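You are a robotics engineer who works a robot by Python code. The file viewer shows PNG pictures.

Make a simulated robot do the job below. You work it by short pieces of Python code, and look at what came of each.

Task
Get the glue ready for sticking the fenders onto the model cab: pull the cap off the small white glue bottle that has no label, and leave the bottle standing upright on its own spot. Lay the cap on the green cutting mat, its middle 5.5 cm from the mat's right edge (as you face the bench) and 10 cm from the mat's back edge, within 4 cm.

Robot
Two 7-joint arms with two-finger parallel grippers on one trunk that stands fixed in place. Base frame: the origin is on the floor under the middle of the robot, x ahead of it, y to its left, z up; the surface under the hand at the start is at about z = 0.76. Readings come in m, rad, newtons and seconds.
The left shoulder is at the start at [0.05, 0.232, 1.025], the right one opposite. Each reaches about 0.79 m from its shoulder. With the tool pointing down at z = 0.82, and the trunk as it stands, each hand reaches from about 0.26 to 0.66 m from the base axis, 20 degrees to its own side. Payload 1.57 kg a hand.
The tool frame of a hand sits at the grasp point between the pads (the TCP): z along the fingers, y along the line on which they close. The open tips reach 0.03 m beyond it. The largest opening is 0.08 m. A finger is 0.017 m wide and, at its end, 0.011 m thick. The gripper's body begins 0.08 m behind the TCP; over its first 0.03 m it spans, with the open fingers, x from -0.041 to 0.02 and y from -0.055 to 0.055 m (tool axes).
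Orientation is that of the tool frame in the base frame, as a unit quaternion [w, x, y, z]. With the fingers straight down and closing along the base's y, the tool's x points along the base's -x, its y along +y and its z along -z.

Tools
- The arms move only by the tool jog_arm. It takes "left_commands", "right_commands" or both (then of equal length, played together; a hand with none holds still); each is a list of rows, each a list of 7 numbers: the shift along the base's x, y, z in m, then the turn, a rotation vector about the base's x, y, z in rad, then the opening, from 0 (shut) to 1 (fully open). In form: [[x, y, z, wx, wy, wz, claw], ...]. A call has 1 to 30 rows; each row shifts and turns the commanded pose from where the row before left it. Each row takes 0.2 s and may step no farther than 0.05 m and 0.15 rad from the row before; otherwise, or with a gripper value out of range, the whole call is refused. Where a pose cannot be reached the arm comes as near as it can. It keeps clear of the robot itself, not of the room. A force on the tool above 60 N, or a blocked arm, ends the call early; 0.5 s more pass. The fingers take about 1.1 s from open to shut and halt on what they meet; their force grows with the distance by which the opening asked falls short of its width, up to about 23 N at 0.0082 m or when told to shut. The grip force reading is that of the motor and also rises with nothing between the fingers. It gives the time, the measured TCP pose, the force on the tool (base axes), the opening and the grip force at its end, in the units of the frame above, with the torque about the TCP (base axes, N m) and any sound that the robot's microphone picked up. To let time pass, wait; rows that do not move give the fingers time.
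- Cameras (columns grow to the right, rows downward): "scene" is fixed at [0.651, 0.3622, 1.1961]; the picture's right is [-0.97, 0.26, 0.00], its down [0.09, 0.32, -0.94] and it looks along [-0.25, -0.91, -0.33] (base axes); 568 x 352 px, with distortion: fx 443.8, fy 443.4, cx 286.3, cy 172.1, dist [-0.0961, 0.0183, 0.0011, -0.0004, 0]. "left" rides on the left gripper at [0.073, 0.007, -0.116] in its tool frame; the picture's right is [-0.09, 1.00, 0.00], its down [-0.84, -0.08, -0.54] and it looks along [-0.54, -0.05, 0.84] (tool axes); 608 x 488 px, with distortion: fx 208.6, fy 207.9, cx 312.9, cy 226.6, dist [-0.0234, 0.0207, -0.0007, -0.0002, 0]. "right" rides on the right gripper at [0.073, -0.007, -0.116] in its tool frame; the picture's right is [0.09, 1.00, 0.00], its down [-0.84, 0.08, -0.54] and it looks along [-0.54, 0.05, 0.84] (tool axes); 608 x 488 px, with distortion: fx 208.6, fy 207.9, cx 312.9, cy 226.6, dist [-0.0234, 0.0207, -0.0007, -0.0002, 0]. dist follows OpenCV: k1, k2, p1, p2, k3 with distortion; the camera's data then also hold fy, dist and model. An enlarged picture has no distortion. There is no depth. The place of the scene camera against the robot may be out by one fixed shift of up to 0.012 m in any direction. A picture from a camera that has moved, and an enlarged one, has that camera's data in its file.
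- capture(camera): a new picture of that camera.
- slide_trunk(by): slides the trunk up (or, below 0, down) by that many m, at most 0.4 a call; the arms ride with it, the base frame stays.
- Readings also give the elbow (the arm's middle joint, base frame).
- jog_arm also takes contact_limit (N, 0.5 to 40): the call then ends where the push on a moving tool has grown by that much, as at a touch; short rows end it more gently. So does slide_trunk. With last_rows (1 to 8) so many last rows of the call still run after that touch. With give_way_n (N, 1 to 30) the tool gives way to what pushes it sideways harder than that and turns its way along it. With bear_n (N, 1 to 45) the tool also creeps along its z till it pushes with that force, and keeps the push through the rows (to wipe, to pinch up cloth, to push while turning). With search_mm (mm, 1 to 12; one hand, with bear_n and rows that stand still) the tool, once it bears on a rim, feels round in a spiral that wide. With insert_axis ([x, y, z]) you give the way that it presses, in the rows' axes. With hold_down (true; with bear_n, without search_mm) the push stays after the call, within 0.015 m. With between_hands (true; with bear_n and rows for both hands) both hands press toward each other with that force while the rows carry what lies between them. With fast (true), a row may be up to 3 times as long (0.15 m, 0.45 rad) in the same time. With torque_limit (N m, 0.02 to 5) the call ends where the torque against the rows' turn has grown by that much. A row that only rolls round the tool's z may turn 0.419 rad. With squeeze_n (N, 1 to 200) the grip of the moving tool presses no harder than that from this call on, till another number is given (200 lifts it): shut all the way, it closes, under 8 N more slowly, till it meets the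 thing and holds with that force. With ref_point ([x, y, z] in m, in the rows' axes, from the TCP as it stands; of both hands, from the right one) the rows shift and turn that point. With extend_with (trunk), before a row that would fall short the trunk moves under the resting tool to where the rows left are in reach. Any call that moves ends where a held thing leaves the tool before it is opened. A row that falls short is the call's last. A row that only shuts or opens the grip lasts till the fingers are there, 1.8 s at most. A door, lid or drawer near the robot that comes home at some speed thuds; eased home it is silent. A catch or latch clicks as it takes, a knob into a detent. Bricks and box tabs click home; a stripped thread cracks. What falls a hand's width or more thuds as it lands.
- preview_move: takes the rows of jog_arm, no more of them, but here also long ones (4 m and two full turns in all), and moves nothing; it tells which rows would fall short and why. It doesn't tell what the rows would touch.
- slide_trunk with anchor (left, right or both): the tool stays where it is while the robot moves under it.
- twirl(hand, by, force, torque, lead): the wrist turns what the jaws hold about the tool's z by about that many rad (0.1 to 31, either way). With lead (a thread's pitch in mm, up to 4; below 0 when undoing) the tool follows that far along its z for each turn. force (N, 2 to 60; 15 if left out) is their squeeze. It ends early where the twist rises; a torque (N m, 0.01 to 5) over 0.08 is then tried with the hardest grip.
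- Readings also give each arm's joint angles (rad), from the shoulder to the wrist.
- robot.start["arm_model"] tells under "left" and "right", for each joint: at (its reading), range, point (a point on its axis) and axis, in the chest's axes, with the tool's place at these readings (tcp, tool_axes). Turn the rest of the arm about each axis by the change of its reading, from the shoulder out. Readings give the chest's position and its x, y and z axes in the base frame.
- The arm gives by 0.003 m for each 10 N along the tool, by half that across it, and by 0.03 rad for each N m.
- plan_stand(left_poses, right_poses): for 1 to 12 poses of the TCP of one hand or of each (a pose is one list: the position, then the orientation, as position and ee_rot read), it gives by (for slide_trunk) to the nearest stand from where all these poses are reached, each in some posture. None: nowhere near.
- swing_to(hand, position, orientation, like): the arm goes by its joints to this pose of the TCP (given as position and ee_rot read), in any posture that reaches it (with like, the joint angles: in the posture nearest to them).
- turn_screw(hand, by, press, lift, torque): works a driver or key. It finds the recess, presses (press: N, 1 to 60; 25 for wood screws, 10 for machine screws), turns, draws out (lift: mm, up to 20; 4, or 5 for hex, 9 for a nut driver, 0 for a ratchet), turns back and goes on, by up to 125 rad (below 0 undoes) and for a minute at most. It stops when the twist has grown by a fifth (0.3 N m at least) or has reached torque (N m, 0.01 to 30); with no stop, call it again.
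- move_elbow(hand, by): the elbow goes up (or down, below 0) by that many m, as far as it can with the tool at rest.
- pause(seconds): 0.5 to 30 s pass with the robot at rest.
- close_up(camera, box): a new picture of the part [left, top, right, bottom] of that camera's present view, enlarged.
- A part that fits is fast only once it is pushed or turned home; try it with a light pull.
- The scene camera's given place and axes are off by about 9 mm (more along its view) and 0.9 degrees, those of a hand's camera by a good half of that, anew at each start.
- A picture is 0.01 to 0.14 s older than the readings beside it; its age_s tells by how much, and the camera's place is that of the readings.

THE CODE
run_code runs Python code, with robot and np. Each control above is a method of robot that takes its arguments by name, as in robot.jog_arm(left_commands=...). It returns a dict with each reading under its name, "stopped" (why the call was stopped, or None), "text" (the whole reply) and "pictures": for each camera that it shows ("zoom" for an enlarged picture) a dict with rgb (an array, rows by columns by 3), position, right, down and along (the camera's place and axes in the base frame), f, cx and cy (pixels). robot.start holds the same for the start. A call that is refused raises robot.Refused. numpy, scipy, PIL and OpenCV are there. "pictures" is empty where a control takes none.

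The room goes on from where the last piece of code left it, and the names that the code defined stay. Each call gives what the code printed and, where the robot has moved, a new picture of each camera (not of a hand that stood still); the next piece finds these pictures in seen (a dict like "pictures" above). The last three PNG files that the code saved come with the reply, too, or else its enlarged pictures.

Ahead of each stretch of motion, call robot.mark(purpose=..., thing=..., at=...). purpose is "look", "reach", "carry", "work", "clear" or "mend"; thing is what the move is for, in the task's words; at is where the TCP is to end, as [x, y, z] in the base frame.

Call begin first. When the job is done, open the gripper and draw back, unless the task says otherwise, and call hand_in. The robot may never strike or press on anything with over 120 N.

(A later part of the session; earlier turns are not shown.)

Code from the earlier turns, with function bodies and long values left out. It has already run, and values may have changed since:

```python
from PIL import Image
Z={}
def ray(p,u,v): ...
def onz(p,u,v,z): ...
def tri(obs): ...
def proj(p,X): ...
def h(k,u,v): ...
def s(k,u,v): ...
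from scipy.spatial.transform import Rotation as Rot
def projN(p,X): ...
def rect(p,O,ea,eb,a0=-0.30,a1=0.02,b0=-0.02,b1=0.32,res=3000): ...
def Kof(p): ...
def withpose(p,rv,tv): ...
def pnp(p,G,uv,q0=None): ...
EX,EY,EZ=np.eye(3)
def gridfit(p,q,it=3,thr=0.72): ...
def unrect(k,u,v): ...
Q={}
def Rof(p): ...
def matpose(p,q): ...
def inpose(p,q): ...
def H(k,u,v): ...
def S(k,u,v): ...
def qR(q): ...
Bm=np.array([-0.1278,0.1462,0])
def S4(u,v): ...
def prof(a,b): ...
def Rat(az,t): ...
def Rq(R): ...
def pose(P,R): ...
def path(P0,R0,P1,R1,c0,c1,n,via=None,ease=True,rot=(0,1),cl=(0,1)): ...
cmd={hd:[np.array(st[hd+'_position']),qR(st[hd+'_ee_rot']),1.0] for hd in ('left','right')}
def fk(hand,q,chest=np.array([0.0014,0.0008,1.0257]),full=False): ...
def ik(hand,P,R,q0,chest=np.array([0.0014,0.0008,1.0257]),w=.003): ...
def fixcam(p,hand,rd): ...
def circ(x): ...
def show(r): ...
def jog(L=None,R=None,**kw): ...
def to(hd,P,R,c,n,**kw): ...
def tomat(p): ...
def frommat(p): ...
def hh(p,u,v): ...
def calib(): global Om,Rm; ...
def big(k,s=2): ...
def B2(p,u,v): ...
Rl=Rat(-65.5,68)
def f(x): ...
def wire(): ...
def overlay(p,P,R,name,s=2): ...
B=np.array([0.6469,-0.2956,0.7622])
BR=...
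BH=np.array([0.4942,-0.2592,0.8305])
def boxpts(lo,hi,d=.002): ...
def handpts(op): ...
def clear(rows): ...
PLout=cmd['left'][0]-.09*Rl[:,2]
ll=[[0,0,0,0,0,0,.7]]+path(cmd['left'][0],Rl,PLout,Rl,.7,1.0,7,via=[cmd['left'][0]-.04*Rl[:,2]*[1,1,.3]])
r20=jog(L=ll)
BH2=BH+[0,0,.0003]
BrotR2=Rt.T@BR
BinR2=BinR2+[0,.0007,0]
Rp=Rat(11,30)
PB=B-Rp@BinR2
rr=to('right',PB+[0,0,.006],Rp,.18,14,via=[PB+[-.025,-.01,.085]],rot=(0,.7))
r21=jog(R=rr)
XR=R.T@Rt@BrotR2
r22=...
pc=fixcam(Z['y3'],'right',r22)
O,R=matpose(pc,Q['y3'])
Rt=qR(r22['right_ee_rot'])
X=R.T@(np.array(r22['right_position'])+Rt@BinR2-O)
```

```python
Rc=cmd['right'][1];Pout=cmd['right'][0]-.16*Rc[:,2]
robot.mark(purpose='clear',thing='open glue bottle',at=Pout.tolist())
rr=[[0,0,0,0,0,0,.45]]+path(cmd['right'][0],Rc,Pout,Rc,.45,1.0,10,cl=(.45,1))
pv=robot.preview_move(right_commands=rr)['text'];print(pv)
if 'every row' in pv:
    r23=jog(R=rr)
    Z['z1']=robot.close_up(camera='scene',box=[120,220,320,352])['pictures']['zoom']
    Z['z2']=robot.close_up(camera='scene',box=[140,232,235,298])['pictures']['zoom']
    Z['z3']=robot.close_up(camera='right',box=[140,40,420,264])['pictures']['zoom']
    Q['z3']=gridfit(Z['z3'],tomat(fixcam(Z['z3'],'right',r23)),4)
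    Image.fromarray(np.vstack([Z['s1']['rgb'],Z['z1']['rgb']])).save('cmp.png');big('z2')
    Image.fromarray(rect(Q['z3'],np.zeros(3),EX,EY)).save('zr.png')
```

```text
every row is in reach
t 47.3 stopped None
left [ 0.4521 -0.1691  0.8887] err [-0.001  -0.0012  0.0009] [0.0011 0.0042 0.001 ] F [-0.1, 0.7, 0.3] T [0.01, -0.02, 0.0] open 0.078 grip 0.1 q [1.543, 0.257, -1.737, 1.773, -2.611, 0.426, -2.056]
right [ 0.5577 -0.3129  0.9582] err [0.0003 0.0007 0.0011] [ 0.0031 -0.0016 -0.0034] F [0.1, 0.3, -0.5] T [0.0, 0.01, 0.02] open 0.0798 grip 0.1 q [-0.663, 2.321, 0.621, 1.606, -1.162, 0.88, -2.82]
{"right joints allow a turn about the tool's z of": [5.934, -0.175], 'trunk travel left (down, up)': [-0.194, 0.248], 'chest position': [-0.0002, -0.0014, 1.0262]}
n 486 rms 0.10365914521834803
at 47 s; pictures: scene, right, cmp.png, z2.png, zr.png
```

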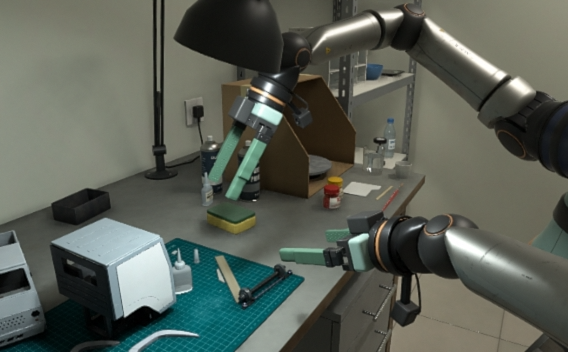

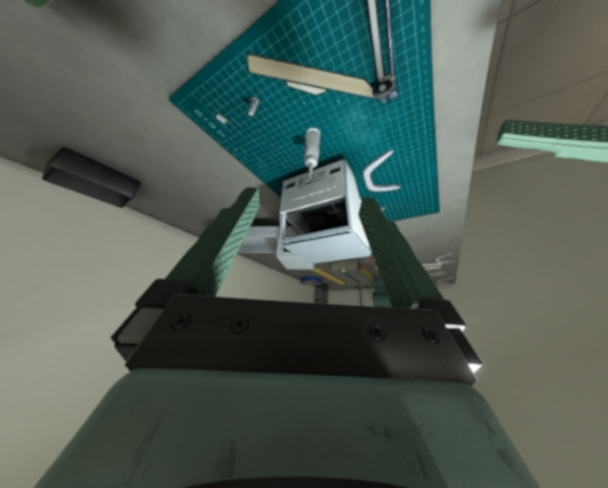

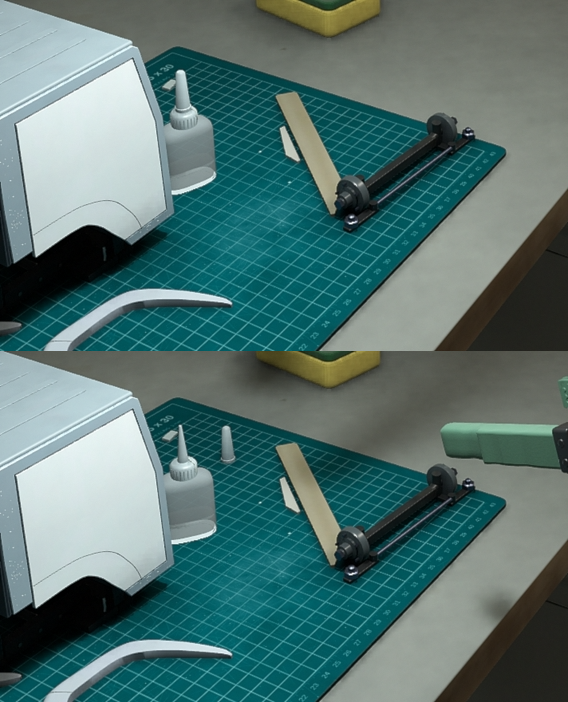

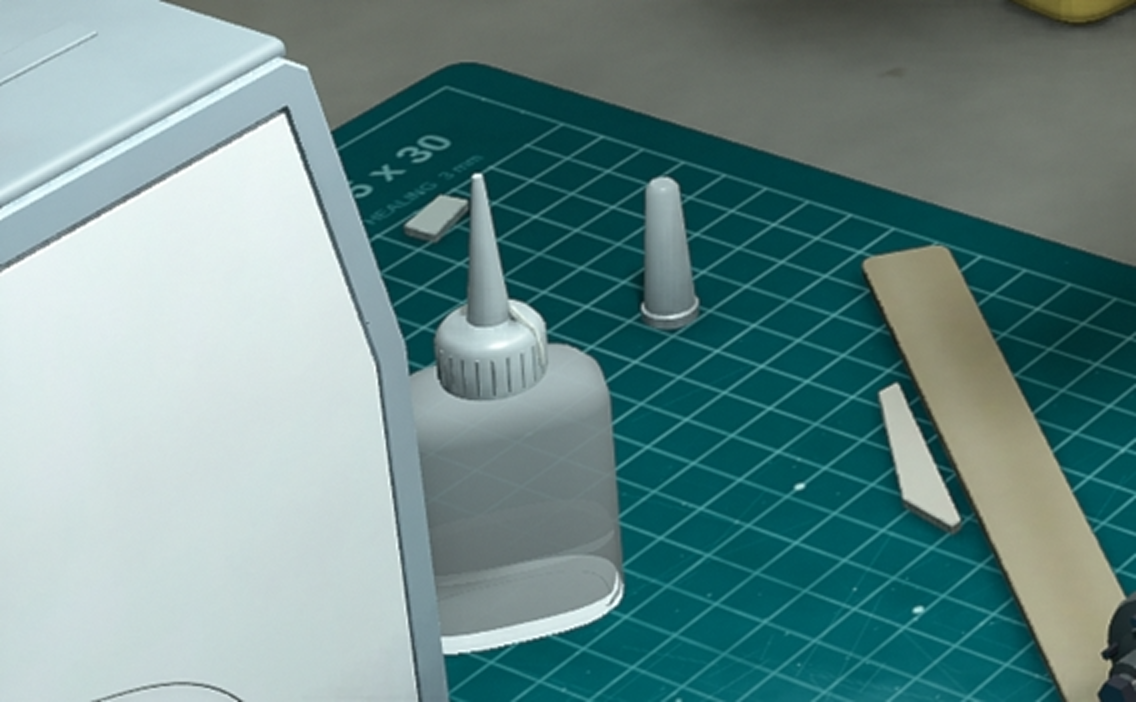

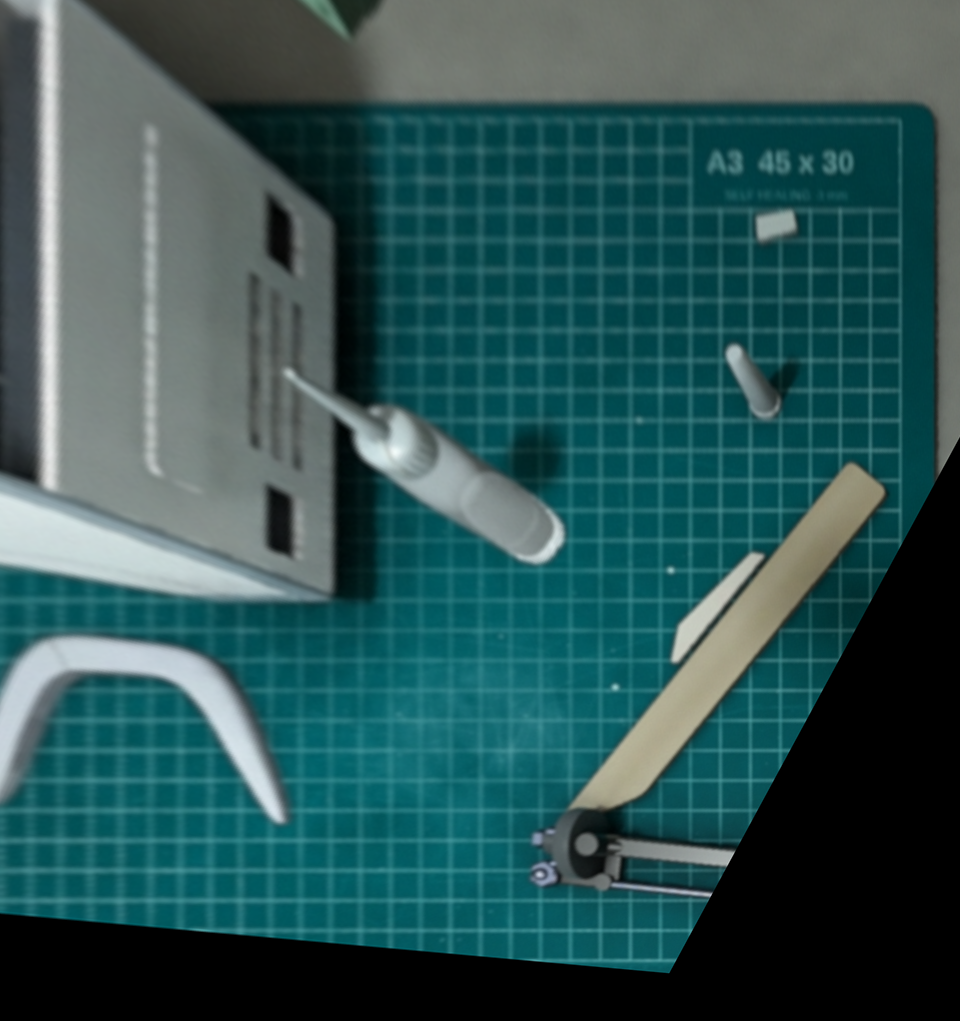

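Request:
hand_in()

```text
Handed in.
```

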